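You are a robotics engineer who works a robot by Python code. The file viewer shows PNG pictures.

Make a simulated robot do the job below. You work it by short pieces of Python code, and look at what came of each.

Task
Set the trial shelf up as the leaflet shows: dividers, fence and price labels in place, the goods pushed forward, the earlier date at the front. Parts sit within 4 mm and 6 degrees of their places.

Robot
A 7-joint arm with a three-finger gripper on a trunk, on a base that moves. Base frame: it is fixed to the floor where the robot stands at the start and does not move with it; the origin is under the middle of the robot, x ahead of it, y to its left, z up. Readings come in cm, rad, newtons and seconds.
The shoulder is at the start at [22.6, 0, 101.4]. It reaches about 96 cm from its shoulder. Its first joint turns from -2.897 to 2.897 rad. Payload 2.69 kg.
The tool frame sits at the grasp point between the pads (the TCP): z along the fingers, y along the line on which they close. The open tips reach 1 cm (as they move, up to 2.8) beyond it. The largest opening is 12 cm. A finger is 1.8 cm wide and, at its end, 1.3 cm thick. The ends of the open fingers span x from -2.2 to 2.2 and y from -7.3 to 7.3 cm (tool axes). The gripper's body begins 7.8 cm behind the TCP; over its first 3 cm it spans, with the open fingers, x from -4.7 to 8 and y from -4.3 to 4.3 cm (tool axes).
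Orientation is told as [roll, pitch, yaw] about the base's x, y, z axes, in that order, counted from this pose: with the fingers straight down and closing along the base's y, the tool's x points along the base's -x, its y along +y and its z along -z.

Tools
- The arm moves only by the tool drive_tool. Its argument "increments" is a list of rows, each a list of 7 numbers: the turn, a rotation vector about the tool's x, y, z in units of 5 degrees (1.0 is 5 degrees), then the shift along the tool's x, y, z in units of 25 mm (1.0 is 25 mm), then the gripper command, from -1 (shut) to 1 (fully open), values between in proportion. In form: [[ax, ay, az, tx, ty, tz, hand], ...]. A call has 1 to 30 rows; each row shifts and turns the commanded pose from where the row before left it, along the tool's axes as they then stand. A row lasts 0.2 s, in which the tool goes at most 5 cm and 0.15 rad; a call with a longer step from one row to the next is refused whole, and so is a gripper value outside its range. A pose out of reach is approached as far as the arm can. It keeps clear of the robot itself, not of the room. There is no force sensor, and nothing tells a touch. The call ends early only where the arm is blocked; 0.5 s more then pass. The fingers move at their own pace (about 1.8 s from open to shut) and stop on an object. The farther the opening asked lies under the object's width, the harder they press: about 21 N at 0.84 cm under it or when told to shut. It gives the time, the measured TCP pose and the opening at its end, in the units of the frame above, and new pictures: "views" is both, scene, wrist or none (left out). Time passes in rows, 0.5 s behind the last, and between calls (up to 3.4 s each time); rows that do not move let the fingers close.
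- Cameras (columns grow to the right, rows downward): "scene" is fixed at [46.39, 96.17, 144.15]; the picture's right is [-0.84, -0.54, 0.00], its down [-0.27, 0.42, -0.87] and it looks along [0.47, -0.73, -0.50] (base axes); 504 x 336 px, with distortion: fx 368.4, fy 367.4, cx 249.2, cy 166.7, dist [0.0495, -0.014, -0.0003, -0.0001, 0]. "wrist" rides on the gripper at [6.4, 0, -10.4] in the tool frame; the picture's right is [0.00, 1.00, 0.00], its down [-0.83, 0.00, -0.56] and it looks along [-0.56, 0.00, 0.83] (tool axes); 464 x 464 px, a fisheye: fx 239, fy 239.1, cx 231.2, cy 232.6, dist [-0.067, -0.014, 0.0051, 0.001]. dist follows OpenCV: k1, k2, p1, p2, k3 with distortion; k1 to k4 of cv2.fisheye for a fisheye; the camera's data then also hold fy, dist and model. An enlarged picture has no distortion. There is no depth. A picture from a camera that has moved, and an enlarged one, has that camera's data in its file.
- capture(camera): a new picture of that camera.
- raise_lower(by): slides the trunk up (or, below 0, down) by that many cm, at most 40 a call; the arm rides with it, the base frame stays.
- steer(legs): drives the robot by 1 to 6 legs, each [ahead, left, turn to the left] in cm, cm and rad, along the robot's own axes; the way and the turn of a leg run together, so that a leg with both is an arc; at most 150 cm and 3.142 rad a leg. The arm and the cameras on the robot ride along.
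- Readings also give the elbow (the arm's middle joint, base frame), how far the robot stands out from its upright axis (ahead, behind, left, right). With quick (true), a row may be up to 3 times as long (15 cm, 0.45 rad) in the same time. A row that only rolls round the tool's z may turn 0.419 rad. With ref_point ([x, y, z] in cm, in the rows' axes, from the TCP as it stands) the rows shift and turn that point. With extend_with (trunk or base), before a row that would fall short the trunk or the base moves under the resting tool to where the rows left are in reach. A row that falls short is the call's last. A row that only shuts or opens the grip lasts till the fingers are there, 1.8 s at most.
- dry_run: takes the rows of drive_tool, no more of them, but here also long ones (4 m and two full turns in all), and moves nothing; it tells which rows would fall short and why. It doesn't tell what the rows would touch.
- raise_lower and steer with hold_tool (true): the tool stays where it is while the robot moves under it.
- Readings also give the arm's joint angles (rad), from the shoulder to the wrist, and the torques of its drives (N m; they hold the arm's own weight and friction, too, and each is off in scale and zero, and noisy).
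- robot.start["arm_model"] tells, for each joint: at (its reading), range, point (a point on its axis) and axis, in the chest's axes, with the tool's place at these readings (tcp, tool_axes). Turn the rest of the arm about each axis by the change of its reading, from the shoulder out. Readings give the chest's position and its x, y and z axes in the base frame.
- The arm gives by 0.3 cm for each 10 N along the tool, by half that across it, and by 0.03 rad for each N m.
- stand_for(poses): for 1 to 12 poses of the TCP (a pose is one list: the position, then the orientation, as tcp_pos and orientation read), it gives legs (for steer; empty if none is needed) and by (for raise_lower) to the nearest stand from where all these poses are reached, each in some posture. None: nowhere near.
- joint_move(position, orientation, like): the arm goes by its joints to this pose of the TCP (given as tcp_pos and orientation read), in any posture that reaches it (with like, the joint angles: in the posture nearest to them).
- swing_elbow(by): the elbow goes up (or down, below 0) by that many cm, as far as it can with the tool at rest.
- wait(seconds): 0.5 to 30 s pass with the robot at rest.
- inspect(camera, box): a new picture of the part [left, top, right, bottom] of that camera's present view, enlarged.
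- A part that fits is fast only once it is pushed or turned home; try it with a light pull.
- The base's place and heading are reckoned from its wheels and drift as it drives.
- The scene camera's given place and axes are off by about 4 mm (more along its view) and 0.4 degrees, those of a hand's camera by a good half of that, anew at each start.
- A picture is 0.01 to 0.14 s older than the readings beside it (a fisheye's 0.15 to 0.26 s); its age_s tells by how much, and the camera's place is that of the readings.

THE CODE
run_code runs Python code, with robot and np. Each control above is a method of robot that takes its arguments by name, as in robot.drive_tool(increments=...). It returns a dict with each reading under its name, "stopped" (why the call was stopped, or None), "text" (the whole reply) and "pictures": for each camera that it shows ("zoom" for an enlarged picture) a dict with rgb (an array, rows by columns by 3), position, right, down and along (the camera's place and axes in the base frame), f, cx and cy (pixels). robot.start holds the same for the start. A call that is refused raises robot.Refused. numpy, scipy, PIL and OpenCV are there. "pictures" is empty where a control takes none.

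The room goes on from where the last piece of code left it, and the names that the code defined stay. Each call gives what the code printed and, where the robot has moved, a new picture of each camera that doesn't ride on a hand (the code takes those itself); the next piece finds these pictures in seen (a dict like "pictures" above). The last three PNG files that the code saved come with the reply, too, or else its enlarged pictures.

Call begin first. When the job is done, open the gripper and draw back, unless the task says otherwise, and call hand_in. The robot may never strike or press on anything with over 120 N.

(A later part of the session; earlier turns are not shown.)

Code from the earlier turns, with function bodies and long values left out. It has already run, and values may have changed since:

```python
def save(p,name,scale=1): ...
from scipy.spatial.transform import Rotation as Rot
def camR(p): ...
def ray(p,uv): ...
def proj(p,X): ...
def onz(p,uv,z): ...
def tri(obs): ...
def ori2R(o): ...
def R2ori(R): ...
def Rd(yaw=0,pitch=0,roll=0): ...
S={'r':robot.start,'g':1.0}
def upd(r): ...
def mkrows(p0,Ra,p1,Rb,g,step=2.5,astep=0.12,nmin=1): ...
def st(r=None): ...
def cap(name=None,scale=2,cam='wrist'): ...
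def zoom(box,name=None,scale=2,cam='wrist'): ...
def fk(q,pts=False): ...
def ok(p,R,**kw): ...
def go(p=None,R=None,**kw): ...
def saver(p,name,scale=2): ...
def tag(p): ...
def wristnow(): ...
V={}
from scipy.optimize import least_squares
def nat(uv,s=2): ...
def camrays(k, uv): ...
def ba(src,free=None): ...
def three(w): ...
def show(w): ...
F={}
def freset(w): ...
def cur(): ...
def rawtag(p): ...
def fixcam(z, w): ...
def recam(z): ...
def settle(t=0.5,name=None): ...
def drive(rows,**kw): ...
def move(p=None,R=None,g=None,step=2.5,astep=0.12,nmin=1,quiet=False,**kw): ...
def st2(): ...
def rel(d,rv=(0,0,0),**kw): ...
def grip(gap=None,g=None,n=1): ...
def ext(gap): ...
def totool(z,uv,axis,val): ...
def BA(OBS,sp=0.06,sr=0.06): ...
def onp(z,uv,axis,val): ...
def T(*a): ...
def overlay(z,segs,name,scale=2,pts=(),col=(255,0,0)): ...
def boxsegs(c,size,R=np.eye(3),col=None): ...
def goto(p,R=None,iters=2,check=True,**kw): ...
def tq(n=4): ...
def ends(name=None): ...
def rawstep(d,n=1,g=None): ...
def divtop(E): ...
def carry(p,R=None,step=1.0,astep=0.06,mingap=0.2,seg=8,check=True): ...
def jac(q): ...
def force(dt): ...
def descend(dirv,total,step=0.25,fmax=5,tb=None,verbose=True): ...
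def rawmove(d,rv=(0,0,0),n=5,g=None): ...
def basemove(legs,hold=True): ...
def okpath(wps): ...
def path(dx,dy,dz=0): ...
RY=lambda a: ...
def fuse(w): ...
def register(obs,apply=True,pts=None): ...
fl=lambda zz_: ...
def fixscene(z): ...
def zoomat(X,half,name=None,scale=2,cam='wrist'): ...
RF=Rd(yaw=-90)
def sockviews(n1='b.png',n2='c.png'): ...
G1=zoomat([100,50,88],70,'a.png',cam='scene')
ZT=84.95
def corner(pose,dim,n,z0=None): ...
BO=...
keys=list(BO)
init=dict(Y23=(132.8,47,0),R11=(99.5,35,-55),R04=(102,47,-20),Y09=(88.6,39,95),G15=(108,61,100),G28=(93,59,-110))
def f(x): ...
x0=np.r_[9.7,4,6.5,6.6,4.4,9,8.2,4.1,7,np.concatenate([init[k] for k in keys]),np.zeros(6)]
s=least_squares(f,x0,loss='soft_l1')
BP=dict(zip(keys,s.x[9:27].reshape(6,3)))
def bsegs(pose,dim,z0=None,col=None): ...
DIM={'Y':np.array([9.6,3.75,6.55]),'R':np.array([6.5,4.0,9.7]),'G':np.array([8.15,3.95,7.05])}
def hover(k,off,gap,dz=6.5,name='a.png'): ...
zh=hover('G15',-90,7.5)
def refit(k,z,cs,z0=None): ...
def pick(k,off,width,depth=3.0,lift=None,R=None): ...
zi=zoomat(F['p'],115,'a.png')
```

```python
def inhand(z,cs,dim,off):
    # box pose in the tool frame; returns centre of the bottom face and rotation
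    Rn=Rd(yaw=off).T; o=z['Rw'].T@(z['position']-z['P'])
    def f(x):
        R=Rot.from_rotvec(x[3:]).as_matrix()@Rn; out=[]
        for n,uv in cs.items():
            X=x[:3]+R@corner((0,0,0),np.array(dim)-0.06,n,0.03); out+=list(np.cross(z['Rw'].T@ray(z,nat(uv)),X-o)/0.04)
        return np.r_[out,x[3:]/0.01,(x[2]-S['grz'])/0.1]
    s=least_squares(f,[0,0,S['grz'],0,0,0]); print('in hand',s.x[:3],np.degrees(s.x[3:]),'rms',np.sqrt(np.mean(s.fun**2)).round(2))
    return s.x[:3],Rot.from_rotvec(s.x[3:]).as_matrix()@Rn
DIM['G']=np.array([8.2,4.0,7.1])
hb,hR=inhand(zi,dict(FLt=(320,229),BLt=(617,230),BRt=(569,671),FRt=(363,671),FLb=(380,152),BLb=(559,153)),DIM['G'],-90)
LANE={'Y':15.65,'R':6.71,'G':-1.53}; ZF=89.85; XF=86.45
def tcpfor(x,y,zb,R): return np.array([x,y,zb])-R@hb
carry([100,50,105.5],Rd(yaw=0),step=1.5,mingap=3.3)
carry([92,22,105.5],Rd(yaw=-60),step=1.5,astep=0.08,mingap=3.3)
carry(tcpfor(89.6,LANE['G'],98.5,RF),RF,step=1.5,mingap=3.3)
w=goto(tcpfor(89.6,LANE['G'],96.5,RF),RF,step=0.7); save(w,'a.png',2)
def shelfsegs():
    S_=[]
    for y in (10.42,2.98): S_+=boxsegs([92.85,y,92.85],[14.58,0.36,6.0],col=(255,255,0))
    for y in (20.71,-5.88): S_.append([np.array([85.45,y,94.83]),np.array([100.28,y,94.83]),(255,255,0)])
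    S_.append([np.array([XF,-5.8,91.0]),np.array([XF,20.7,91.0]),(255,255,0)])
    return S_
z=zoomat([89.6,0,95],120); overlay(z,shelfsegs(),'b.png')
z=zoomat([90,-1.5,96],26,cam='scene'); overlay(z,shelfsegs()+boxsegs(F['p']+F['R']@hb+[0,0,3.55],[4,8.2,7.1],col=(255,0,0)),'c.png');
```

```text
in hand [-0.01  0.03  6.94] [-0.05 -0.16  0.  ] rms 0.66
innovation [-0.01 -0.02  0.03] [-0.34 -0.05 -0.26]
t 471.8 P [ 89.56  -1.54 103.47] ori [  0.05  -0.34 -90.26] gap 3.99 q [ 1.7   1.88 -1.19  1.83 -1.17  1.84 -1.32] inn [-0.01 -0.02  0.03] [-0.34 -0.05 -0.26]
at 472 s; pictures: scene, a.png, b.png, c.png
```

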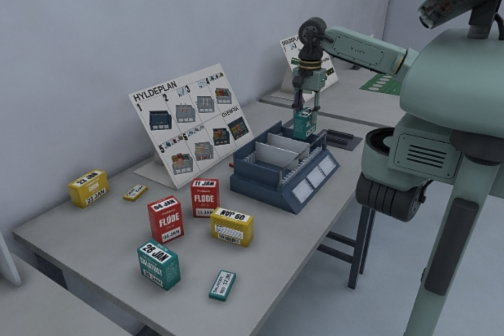

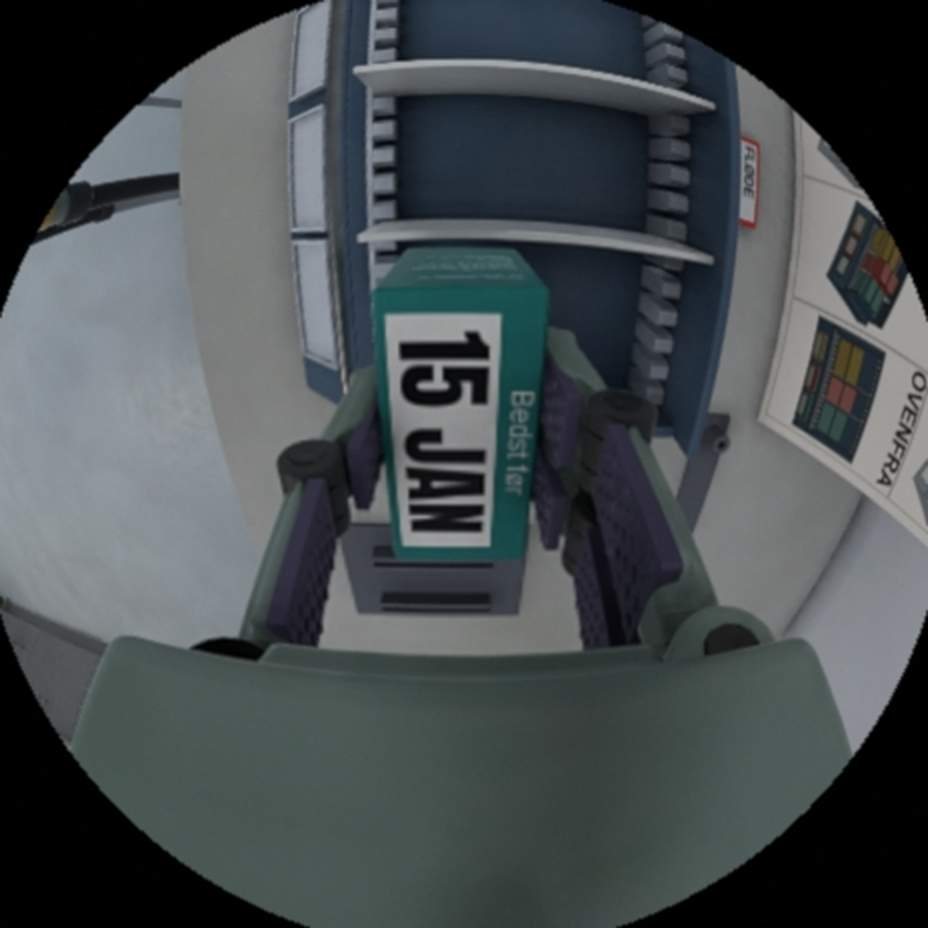

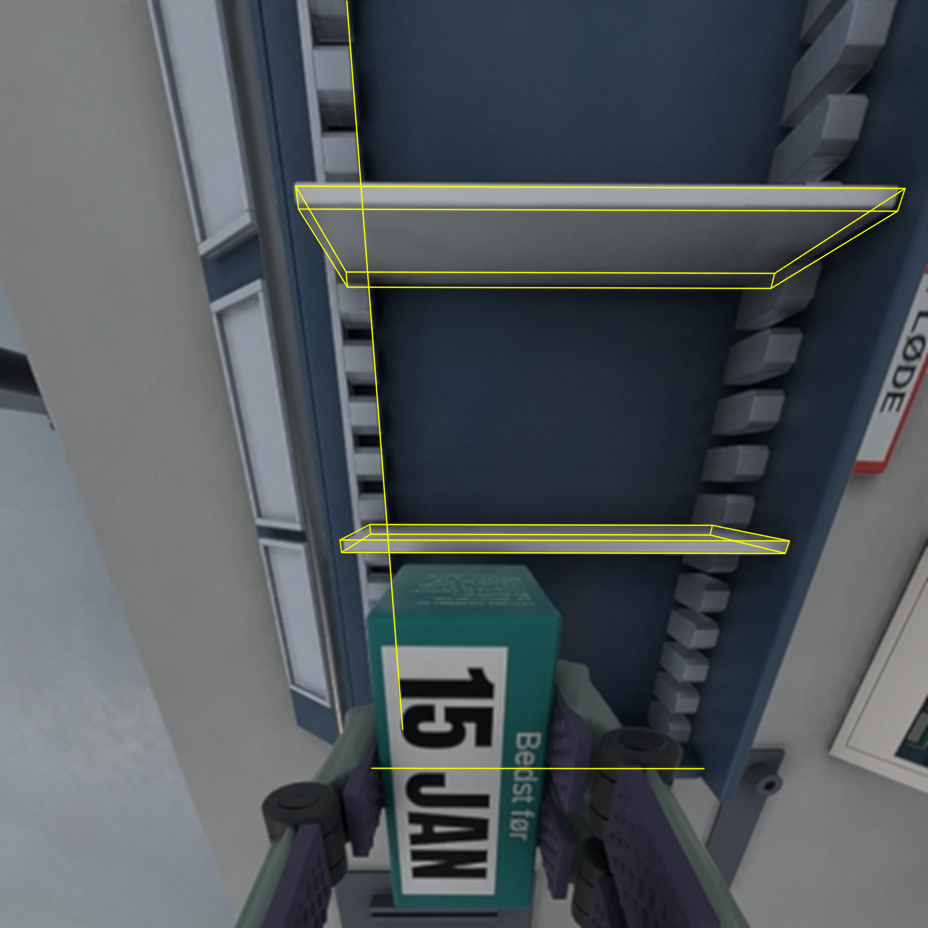

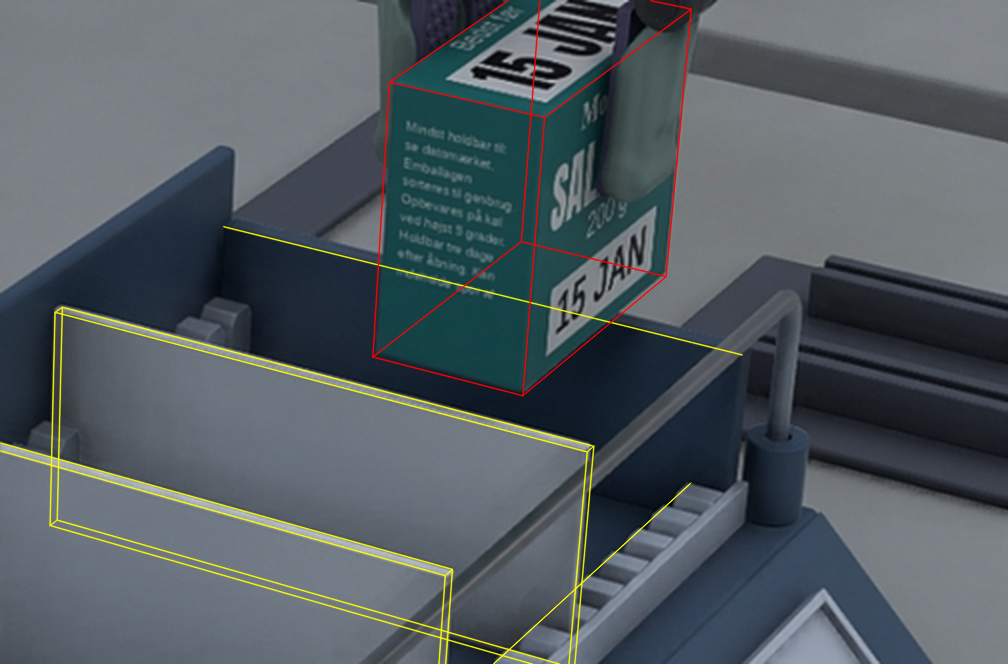

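```python
goto(tcpfor(89.6,LANE['G'],96.3,RF),RF,iters=0)
d,f=descend([0,0,-1],6.9,0.4,4)
zoomat([90,-1.5,93],26,'a.png',cam='scene');
```

```text
innovation [-0.01  0.1  -0.01] [ 0.39 -0.17  0.31]
t 472.8 P [ 89.57  -1.42 103.23] ori [  0.17   0.39 -89.69] gap 3.99 q [ 1.7   1.87 -1.19  1.83 -1.16  1.84 -1.33] inn [-0.01  0.1  -0.01] [ 0.39 -0.17  0.31]
0.4 cmd [ 89.57  -1.42 102.83] tcp [ 89.35  -1.35 102.75] F [ 1.25 -0.5   0.48  0.15  0.34  0.  ] gap 3.99
0.8 cmd [ 89.57  -1.42 102.43] tcp [ 89.43  -1.35 102.41] F [-0.13  0.11  0.25 -0.02 -0.04 -0.01] gap 3.99
1.2 cmd [ 89.57  -1.42 102.03] tcp [ 89.5   -1.41 102.04] F [-1.69  0.12 -0.6  -0.02 -0.39 -0.01] gap 3.99
1.6 cmd [ 89.57  -1.42 101.63] tcp [ 89.43  -1.28 101.56] F [-0.29 -0.24 -0.64  0.05 -0.11  0.01] gap 3.99
2.0 cmd [ 89.57  -1.42 101.23] tcp [ 89.48  -1.23 101.24] F [-0.78  0.12 -0.68 -0.07 -0.18  0.  ] gap 3.99
2.4 cmd [ 89.57  -1.42 100.83] tcp [ 89.4   -1.29 100.71] F [-0.32 -0.4  -0.04  0.11 -0.06  0.02] gap 3.99
2.8 cmd [ 89.57  -1.42 100.43] tcp [ 89.39  -1.29 100.53] F [ 1.32 -0.66  1.2   0.17  0.34  0.02] gap 3.99
3.2 cmd [ 89.57  -1.42 100.03] tcp [89.25 -1.3  99.96] F [ 0.36 -0.31  0.38  0.1   0.13 -0.06] gap 3.99
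3.6 cmd [89.57 -1.42 99.63] tcp [89.47 -1.34 99.58] F [ 0.35 -0.48  0.62  0.11  0.09  0.01] gap 3.99
4.0 cmd [89.57 -1.42 99.23] tcp [89.33 -1.27 99.25] F [ 1.72 -0.64  0.55  0.15  0.44  0.04] gap 3.99
4.4 cmd [89.57 -1.42 98.83] tcp [89.18 -1.25 98.92] F [ 0.62 -0.16 -0.21  0.03  0.13  0.02] gap 3.99
4.8 cmd [89.57 -1.42 98.43] tcp [89.34 -1.19 98.59] F [ 1.18 -0.41  0.04  0.09  0.26  0.01] gap 3.99
5.2 cmd [89.57 -1.42 98.03] tcp [89.26 -1.28 98.24] F [ 0.51 -0.4   0.78  0.11  0.15  0.  ] gap 3.99
5.6 cmd [89.57 -1.42 97.63] tcp [89.24 -1.23 97.77] F [ 1.07 -0.39  0.15  0.09  0.24  0.02] gap 3.99
6.0 cmd [89.57 -1.42 97.23] tcp [89.25 -1.3  97.31] F [-0.36  0.03 -0.59 -0.04 -0.13 -0.04] gap 3.99
6.4 cmd [89.57 -1.42 96.83] tcp [89.26 -1.37 97.08] F [ 0.48  0.01 -0.21  0.02  0.11  0.03] gap 3.99
6.8 cmd [89.57 -1.42 96.43] tcp [89.25 -1.41 96.78] F [ 1.37  0.09  6.77  0.02  0.32 -0.05] gap 3.99
at 492 s; pictures: scene, a.png
```

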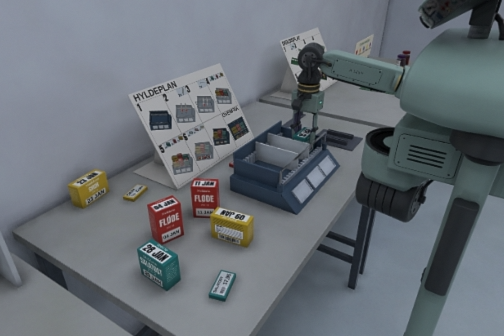

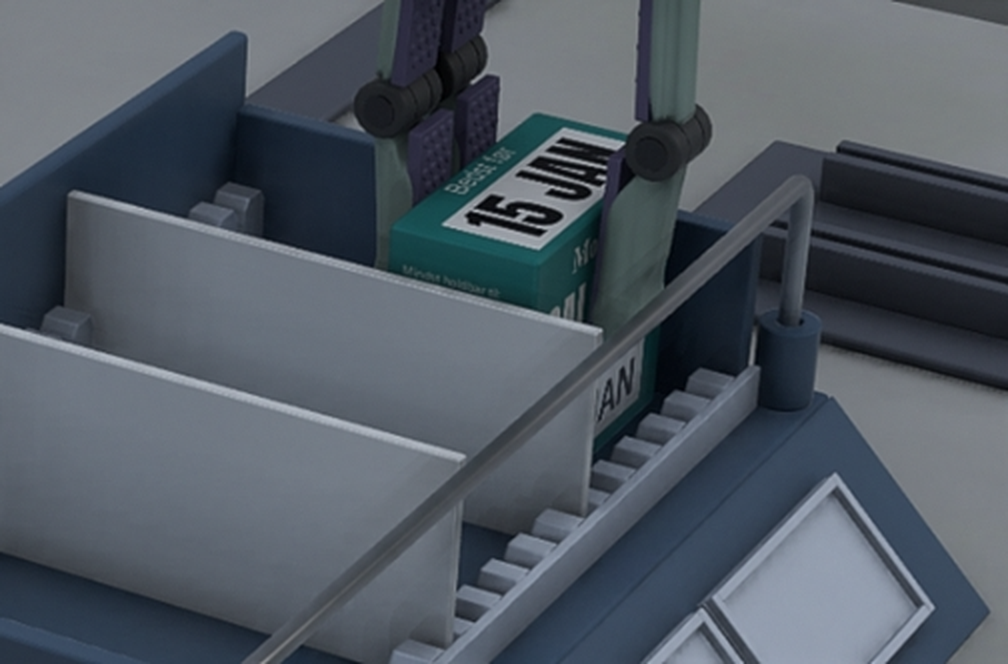

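```python
rawstep([0,0,0.3],2); w=grip(4.7); w=rel([0,0,5],step=1.0)
RP=RY(6)@RF
def tipto(x,y,z,R=RP): return np.array([x,y,z])-R@[0,0,2.56]
grip(g=-1)
goto(tipto(93.8,LANE['G'],98.5),RP,iters=1)
w=goto(tipto(93.8,LANE['G'],90.6),RP,iters=1,step=1.0)
zoomat([92,-1.5,95],26,'a.png',cam='scene')
d,f=descend([-1,0,0],2.4,0.2,4.5)
w=settle(); print('tip',F['p']+F['R']@[0,0,2.56]); save(w,'b.png',2)
zoomat([92,-1.5,95],26,'c.png',cam='scene');
```

```text
t 495.2 P [ 89.51  -1.41 101.78] ori [  0.21   0.35 -89.71] gap 4.67 q [ 1.7   1.85 -1.2   1.86 -1.18  1.83 -1.32] inn [-0.05  0.11  0.08] [-0.05  0.01  0.02]
innovation [ 0.22  0.15 -0.06] [-0.39  0.24  0.32]
t 498.9 P [ 94.03  -1.53 101.03] ori [ -5.89  -0.03 -90.09] gap 0.0 q [ 1.52  1.88 -1.31  1.68 -1.2   1.88 -1.33] inn [-0.06 -0.   -0.03] [-0.05 -0.21 -0.16]
innovation [-0.23 -0.29  0.11] [ 0.25  0.05 -0.21]
t 502.6 P [94.1  -1.54 93.13] ori [ -5.91  -0.07 -90.12] gap 0.0 q [ 1.54  1.79 -1.42  1.78 -1.3   1.77 -1.3 ] inn [ 0.06 -0.01 -0.03] [-0.13 -0.18 -0.23]
0.2 cmd [93.9  -1.54 93.13] tcp [93.55 -1.4  93.12] F [ 0.05 -0.01  0.07 -0.02  0.01  0.  ] gap 0.0
0.4 cmd [93.7  -1.54 93.13] tcp [93.45 -1.24 93.09] F [ 0.87 -0.28  0.01  0.05  0.23  0.01] gap 0.0
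0.6 cmd [93.5  -1.54 93.13] tcp [93.26 -1.28 93.19] F [-0.2   0.34  0.29 -0.09 -0.07 -0.02] gap 0.0
0.8 cmd [93.3  -1.54 93.13] tcp [93.04 -1.21 93.14] F [-0.67  0.37  0.04 -0.04 -0.29  0.03] gap 0.0
1.0 cmd [93.1  -1.54 93.13] tcp [93.02 -1.24 93.24] F [ 0.68  0.1   0.95 -0.04  0.11 -0.  ] gap 0.0
1.2 cmd [92.9  -1.54 93.13] tcp [92.67 -1.15 93.11] F [ 0.49 -0.49  0.24  0.08  0.14  0.  ] gap 0.0
1.4 cmd [92.7  -1.54 93.13] tcp [92.6  -1.31 93.06] F [ 0.6  -0.42  0.02  0.05  0.02  0.  ] gap 0.0
1.6 cmd [92.5  -1.54 93.13] tcp [92.17 -1.31 93.19] F [ 0.08  0.97  0.61 -0.1   0.04 -0.02] gap 0.0
1.8 cmd [92.3  -1.54 93.13] tcp [92.   -1.08 93.11] F [ 1.   -1.04  0.5   0.06  0.08  0.  ] gap 0.0
2.0 cmd [92.1  -1.54 93.13] tcp [91.74 -1.19 93.23] F [ 0.8  -0.46  0.71  0.03  0.06  0.03] gap 0.0
2.2 cmd [91.9  -1.54 93.13] tcp [91.64 -1.18 93.18] F [ 0.58  0.63 -0.19 -0.04  0.08 -0.04] gap 0.0
2.4 cmd [91.7  -1.54 93.13] tcp [91.66 -1.36 93.14] F [ 2.44 -0.98  0.41  0.01  0.04  0.01] gap 0.0
tip [91.57 -1.5  90.55]
at 516 s; pictures: scene, a.png, b.png, c.png
```

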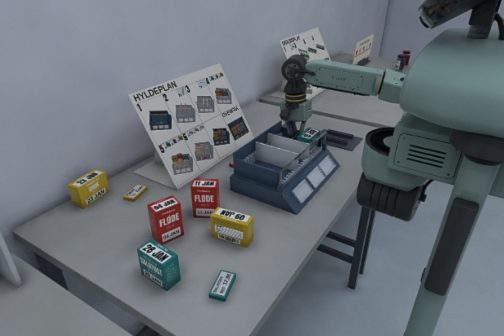

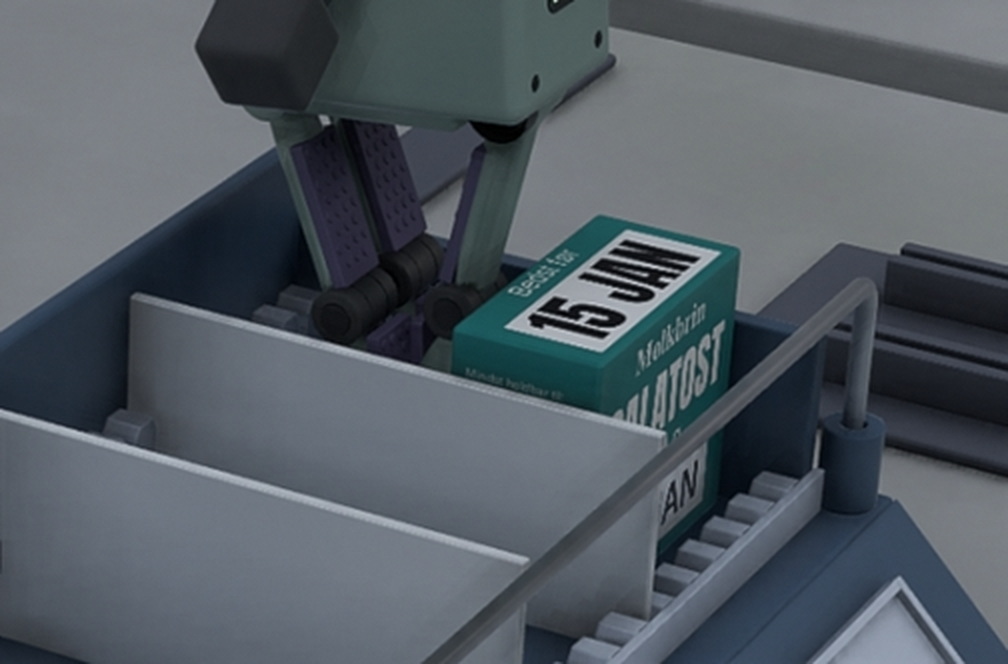

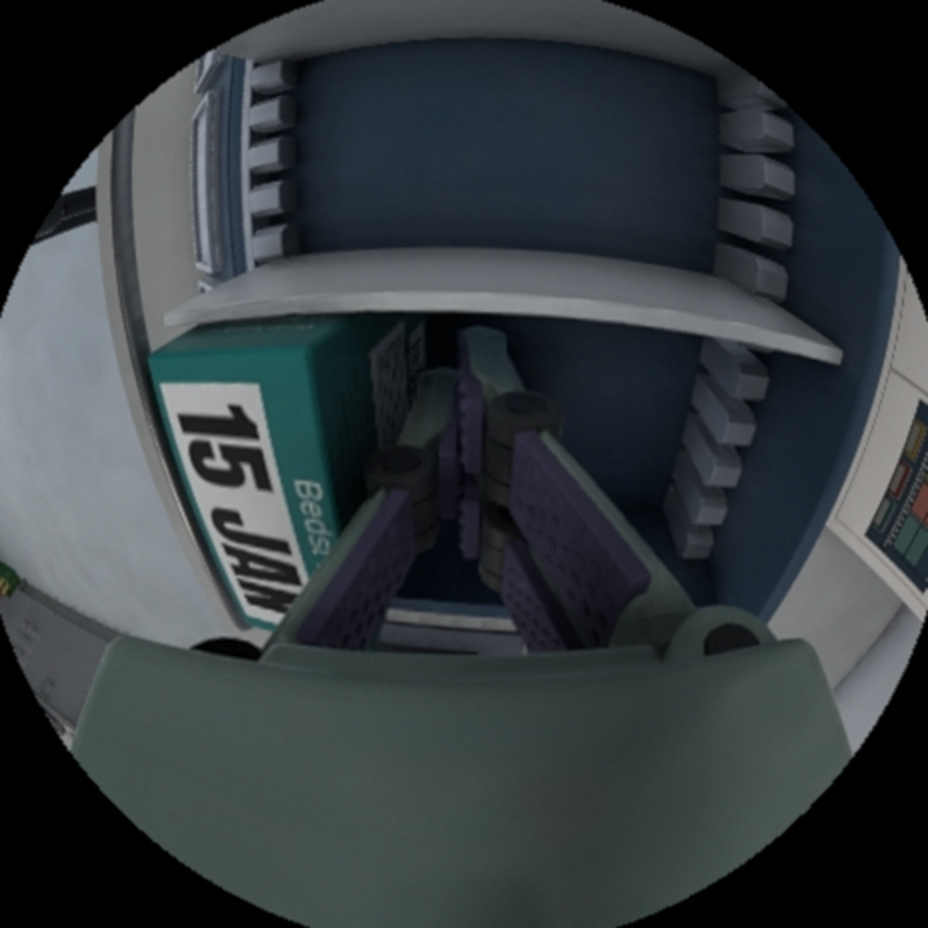

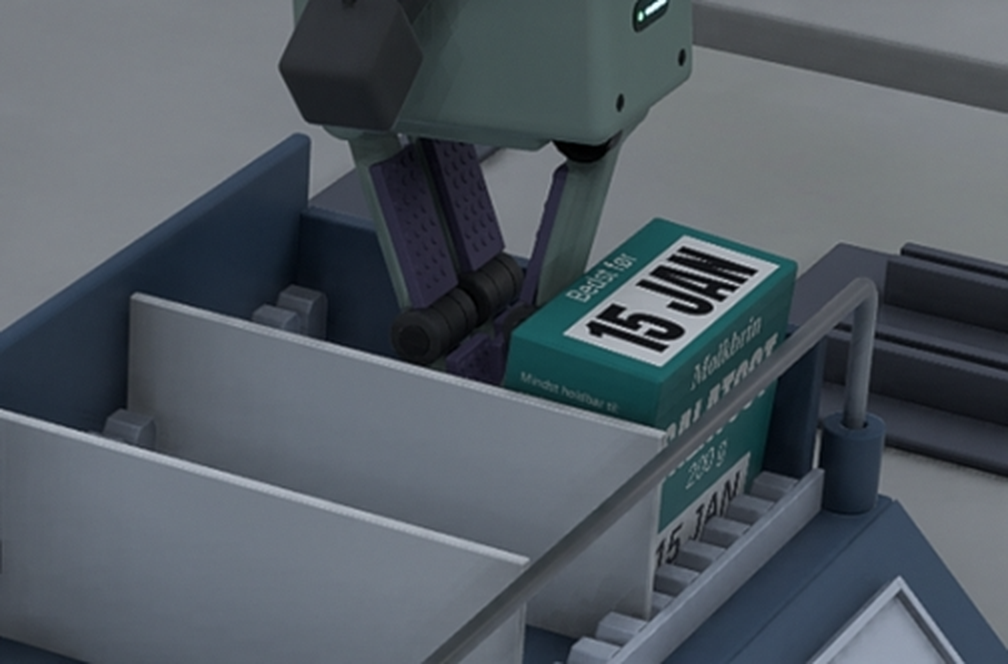

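```python
rawstep([0.5,0,0],6); rawstep([0.8,0,0],3); settle()
w=rel([0.5,0,9],step=1.5)
w=goto(np.array([88.5,-3,104]),RF,iters=0,g=1)
def boxin(k,row): 
    d=DIM[k]; return np.array([XF+d[1]*(row+0.5),LANE[k],0])
z=zoomat([88.5,-1.5,96],75); overlay(z,shelfsegs()+bsegs(boxin('G',0),DIM['G'],ZF,(255,0,0)),'a.png')
z=zoomat([90,-1.5,94],26,cam='scene'); overlay(z,bsegs(boxin('G',0),DIM['G'],ZF,(255,0,0)),'b.png');
```

```text
t 521.5 P [ 93.62  -1.42 102.07] ori [ -5.81  -0.11 -90.18] gap 0.0 q [ 1.52  1.9  -1.3   1.68 -1.18  1.89 -1.33] inn [-0.02  0.03 -0.01] [ 0.   -0.01  0.  ]
innovation [-0.04  0.16  0.29] [ 0.08 -0.18  0.21]
t 523.0 P [ 88.46  -2.84 104.29] ori [  0.18   0.08 -89.79] gap 11.33 q [ 1.72  1.87 -1.16  1.81 -1.16  1.87 -1.37] inn [-0.04  0.16  0.29] [ 0.08 -0.18  0.21]
at 523 s; pictures: scene, a.png, b.png
```

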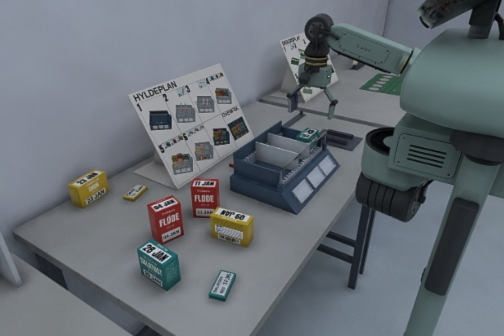

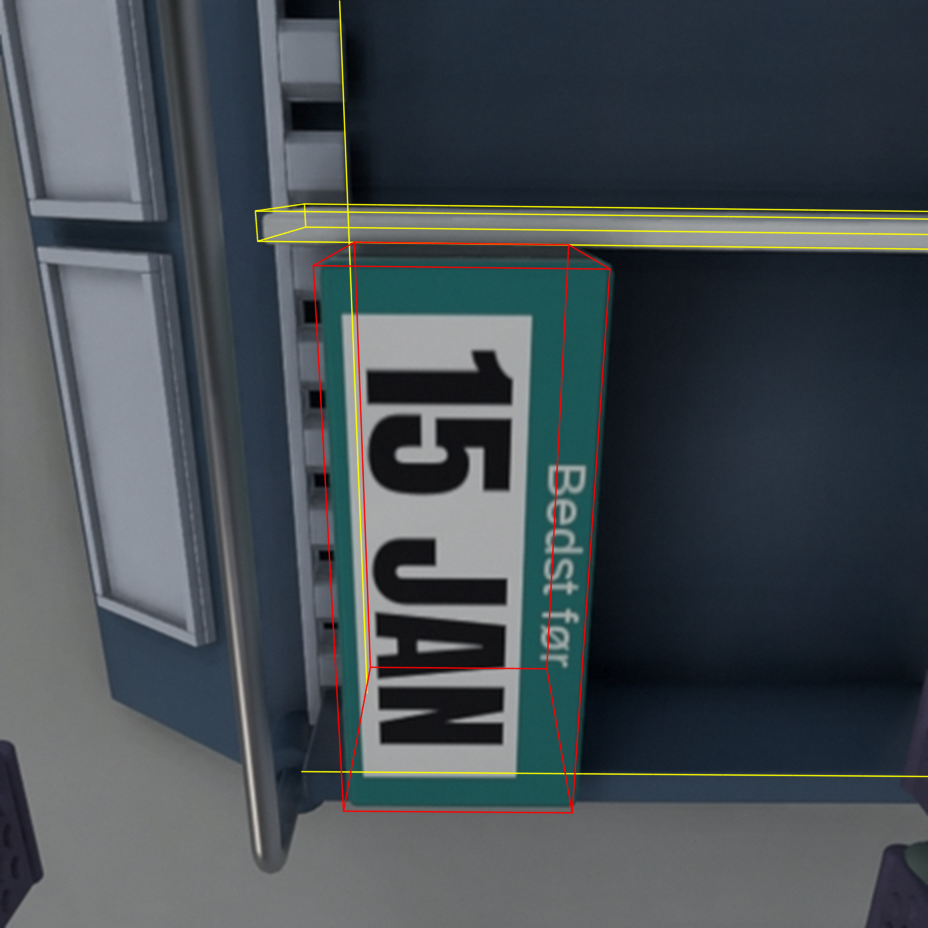

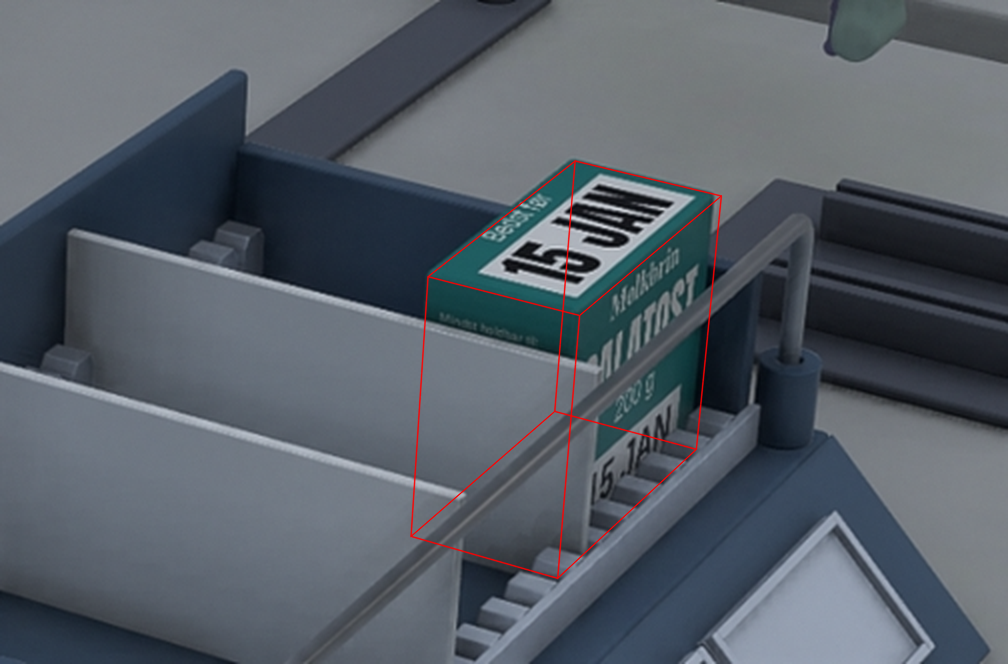

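```python
go([92,10,108],Rd(yaw=-50),quiet=True)
zh=hover('R04',0,9.5)
```

```text
innovation [ 0.37 -0.09 -0.2 ] [-0.14 -0.13 -0.06]
innovation [-0.48 -0.04  0.09] [0.2  0.03 0.01]
t 532.2 P [101.63  48.14 101.11] ori [  0.1    0.06 -19.75] gap 9.47 q [ 0.47  1.96 -1.38  1.67 -1.16  1.71 -1.54] inn [ 0.11  0.04 -0.07] [ 0.21  0.05 -0.04]
at 532 s; pictures: scene, a.png
```

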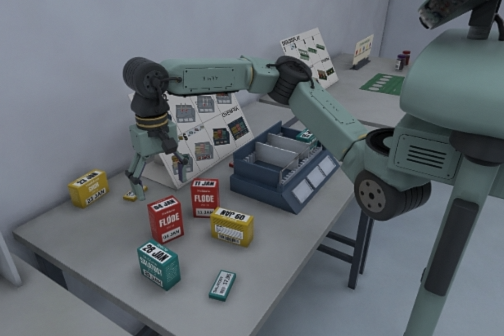

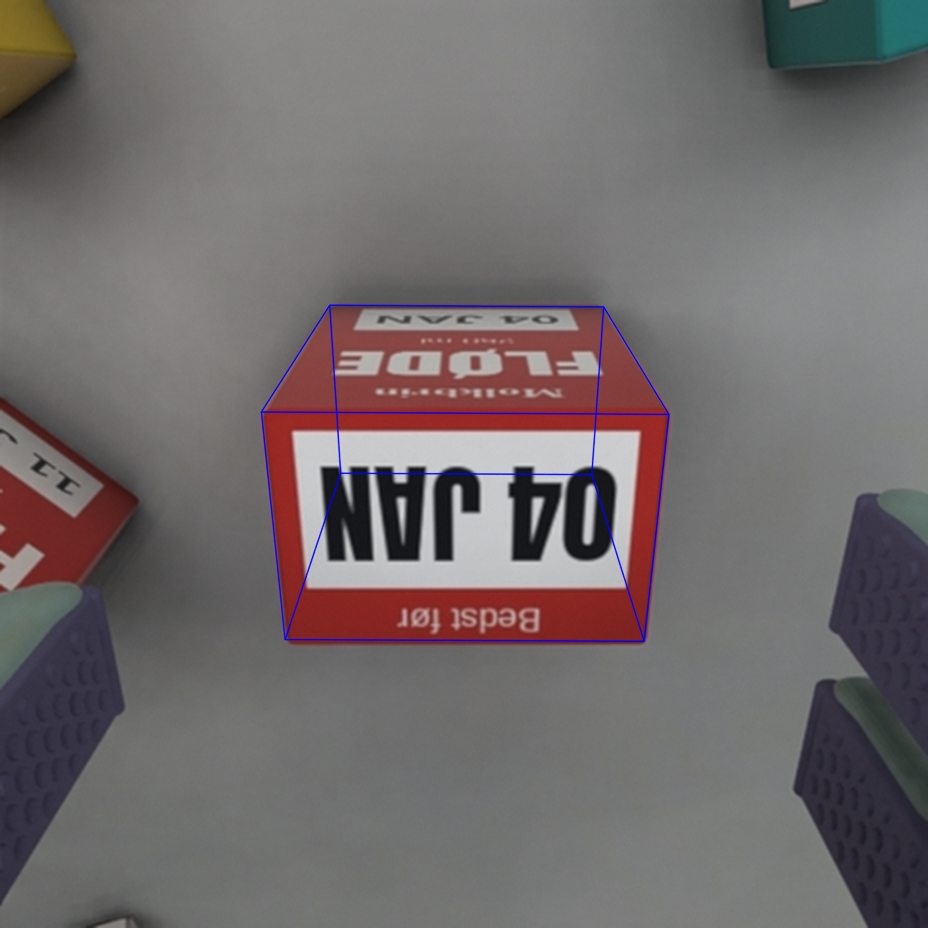

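```python
refit('R04',zh,dict(FRt=(262,414),FLt=(669,414),BLt=(646,644),BRt=(287,644)))
pick('R04',0,6.5,depth=2.1)
w=carry([F['p'][0],F['p'][1],109],mingap=6); st2()
zi=zoomat(F['p'],115,'a.png')
```

```text
R04 c [101.62  48.13  94.65] psi -19.42 w,d 6.51 4.06
t 534.5 P [101.66  48.17  97.94] ori [ -0.02  -0.09 -19.38] gap 8.08 q [ 0.47  1.94 -1.43  1.71 -1.19  1.66 -1.53] inn [ 0.09  0.1  -0.02] [-0.13 -0.19  0.1 ]
t 536.8 P [101.63  48.1   95.13] ori [ -0.    -0.06 -19.37] gap 8.08 q [ 0.48  1.9  -1.46  1.75 -1.23  1.61 -1.52] inn [ 0.03 -0.08 -0.03] [-0.07 -0.15  0.13]
gap 6.58
t 542.0 P [101.67  48.08  96.66] ori [ -0.04   0.05 -19.33] gap 6.58 q [ 0.48  1.92 -1.44  1.73 -1.2   1.64 -1.53] inn [ 0.09 -0.06  0.07] [0.   0.29 0.11]
t 546.6 P [101.73  48.14 108.94] ori [ -0.1    0.2  -19.27] gap 6.58 q [ 0.43  2.06 -1.3   1.51 -1.08  1.84 -1.6 ] inn [ 0.08  0.08 -0.08] [-0.01  0.19  0.07]
at 547 s; pictures: scene, a.png
```

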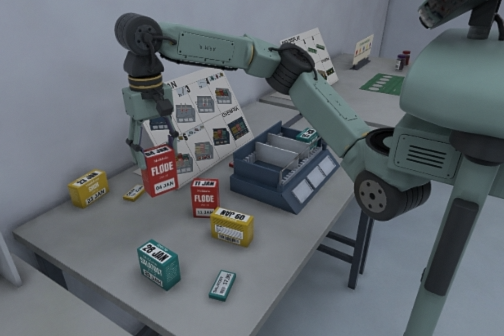

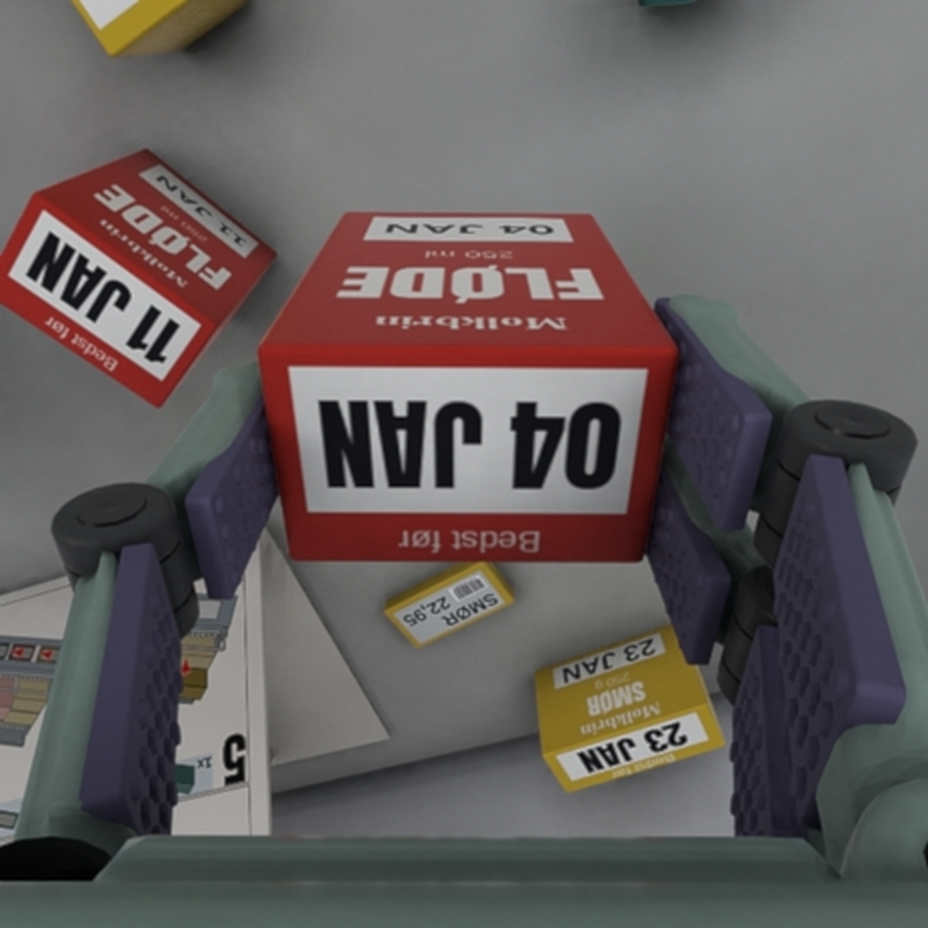

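```python
DIM['R']=np.array([6.58,4.1,9.75])
hb,hR=inhand(zi,dict(FRt=(258,347),FLt=(678,349),BLt=(642,562),BRt=(290,561),FRb=(345,213),FLb=(591,215)),DIM['R'],0)
carry([91,20,109],Rd(),step=1.5,mingap=6)
carry(tcpfor(89.1,LANE['R'],98.5,Rd()),Rd(),step=1.5,mingap=6)
w=goto(tcpfor(89.1,LANE['R'],96.4,Rd()),Rd(),step=0.7)
z=zoomat([88,6.7,95],100); overlay(z,shelfsegs(),'a.png')
z=zoomat([90,6.7,96],26,'b.png',cam='scene')
```

```text
in hand [ 0.01  0.01 10.23] [ 0.09 -0.31  0.04] rms 0.51
t 560.0 P [ 89.1    6.71 106.65] ori [-0.04  0.    0.04] gap 6.58 q [ 1.61  1.88 -1.04  1.94 -1.07  1.91 -2.65] inn [-0.01  0.01  0.03] [-0.09  0.01  0.1 ]
at 560 s; pictures: scene, a.png, b.png
```

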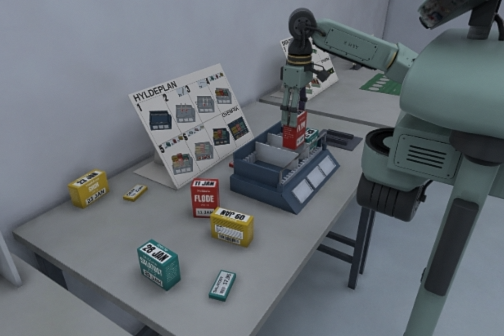

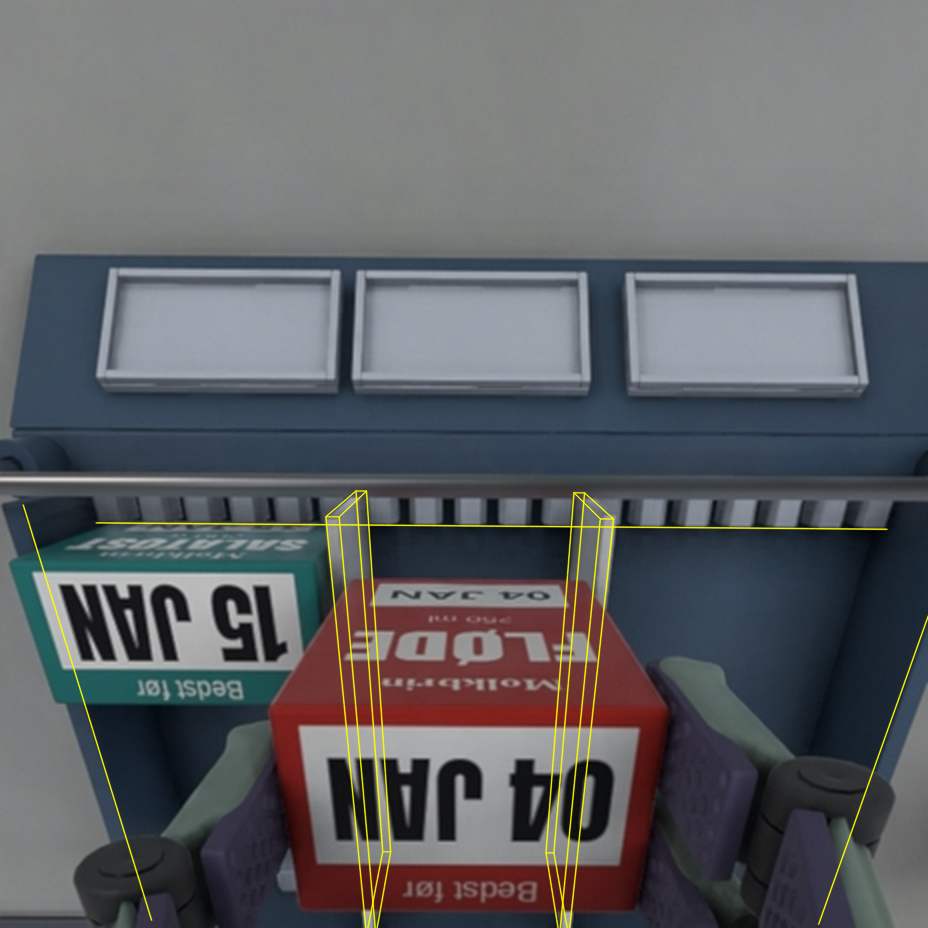

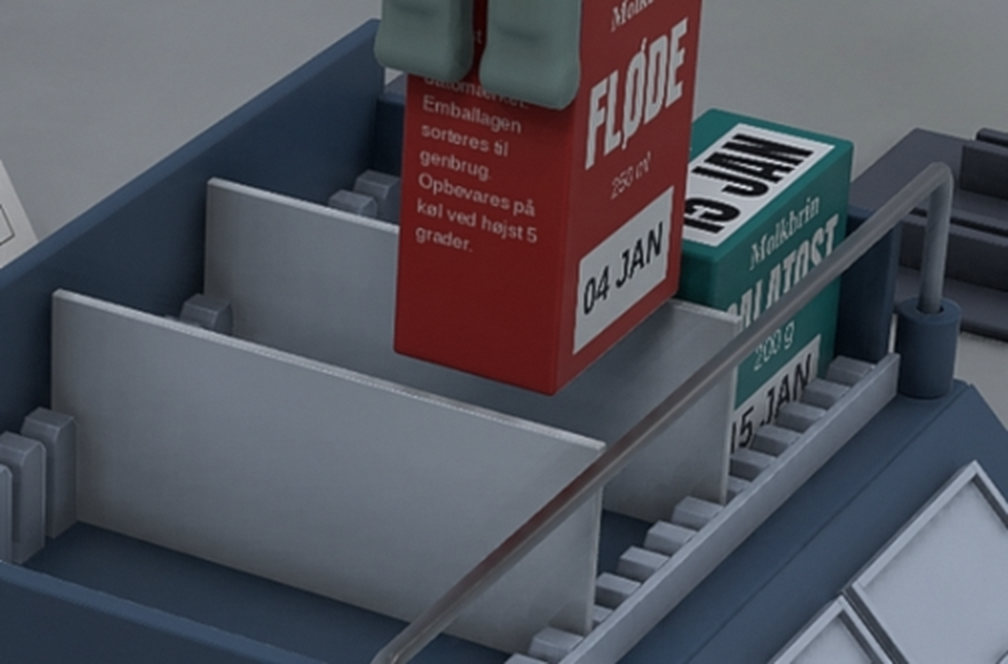

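```python
d,f=descend([0,0,-1],6.2,0.5,4,verbose=False); print(d,f); w=settle(); print('bottom',F['p']+F['R']@hb)
assert d>6.1
tgt=tcpfor(XF+2.05+0.02,LANE['R'],ZF+0.3,Rd())
w=goto(tgt,Rd(),iters=1,step=0.2); print('bottom',F['p']+F['R']@hb)
z=zoomat([87,6.7,92],60,'a.png')
d,f=descend([0,0,-1],0.7,0.15,4)
zoomat([90,6.7,95],26,'b.png',cam='scene');
```

```text
6.2 [-0.11 -0.04 -0.04  0.04 -0.02  0.02]
bottom [89.04  6.65 90.23]
t 577.2 P [ 88.54   6.7  100.38] ori [-0.05  0.01  0.02] gap 6.58 q [ 1.66  1.82 -1.15  2.06 -1.14  1.81 -2.64] inn [ 0.02 -0.01 -0.  ] [-0.15  0.02  0.05]
bottom [88.53  6.7  90.15]
0.15 cmd [ 88.54   6.7  100.23] tcp [ 88.2    6.87 100.03] F [ 2.13  0.13  0.76 -0.01  0.18  0.01] gap 6.58
0.3 cmd [ 88.54   6.7  100.08] tcp [ 88.25   6.74 100.11] F [ 0.75 -0.59  4.42  0.01 -0.04 -0.02] gap 6.58
at 580 s; pictures: scene, a.png, b.png
```

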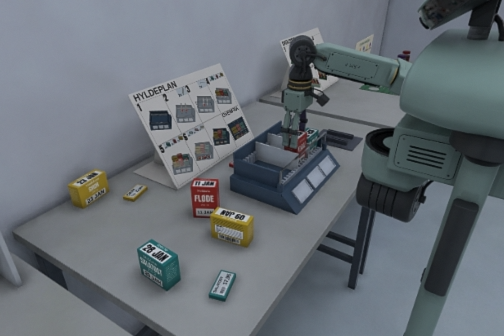

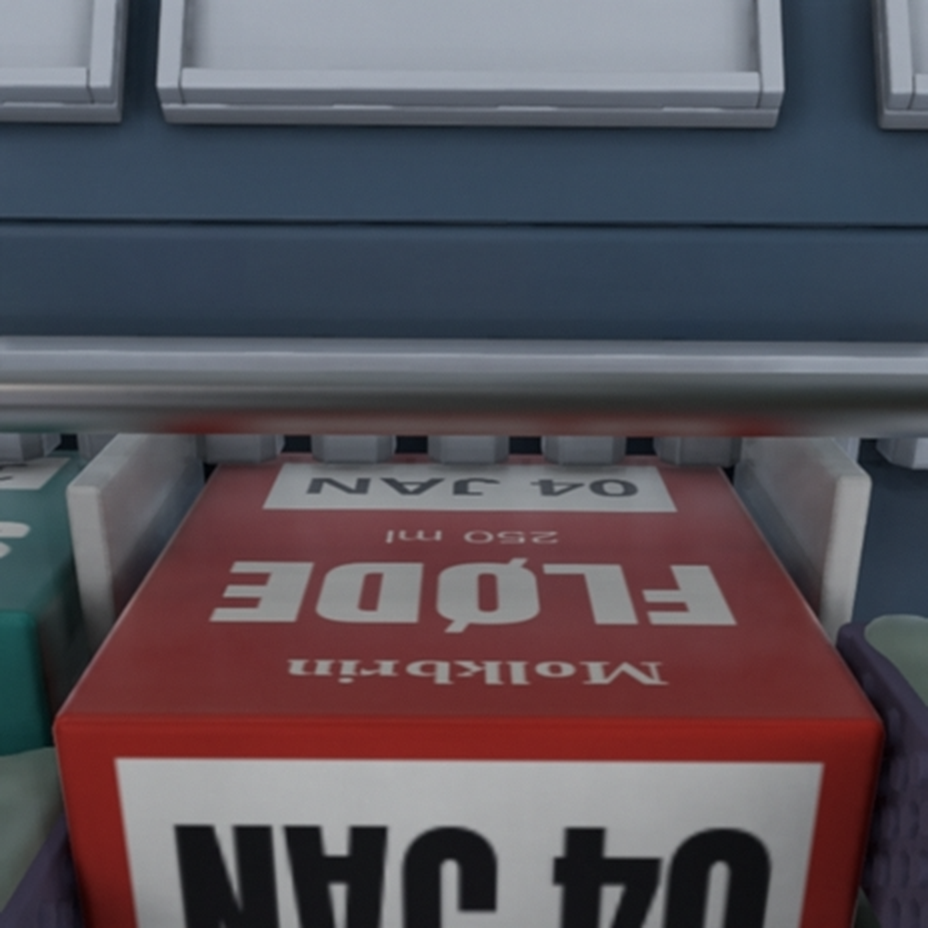

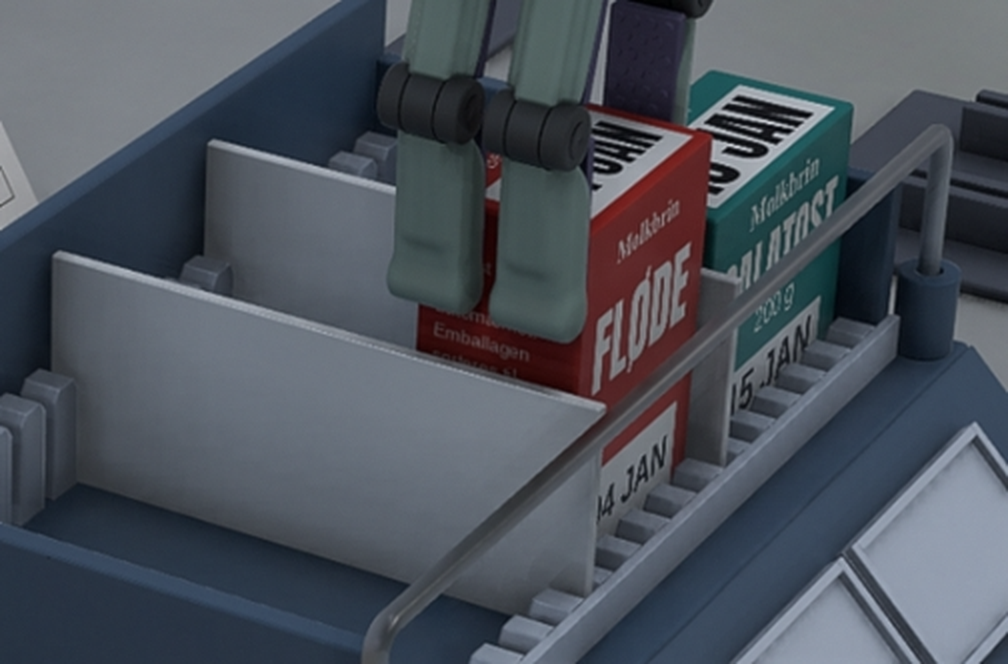

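```python
rawstep([0,0,0.12],1); w=grip(7.6); w=rel([0,0,8],step=1.2)
z=zoomat([88,3,97],90); overlay(z,bsegs(boxin('G',0),DIM['G'],ZF,(255,0,0))+bsegs(boxin('R',0),DIM['R'],ZF,(0,0,255)),'b.png')
go([90,25,108],Rd(),quiet=True)
zh=hover('Y09',-90,7.5,dz=7)
```

```text
t 584.2 P [ 88.52   6.56 108.23] ori [ 0.15 -0.21 -0.14] gap 7.56 q [ 1.63  1.92 -1.03  1.92 -1.03  1.92 -2.67] inn [ 0.02 -0.23  0.05] [ 0.14 -0.16 -0.11]
t 592.0 P [88.   40.04 98.53] ori [0.07 0.16 9.75] gap 7.56 q [ 0.82  1.9  -1.17  2.22 -1.06  1.67 -1.83] inn [0.02 0.05 0.06] [0.08 0.36 0.07]
at 592 s; pictures: scene, b.png, a.png
```

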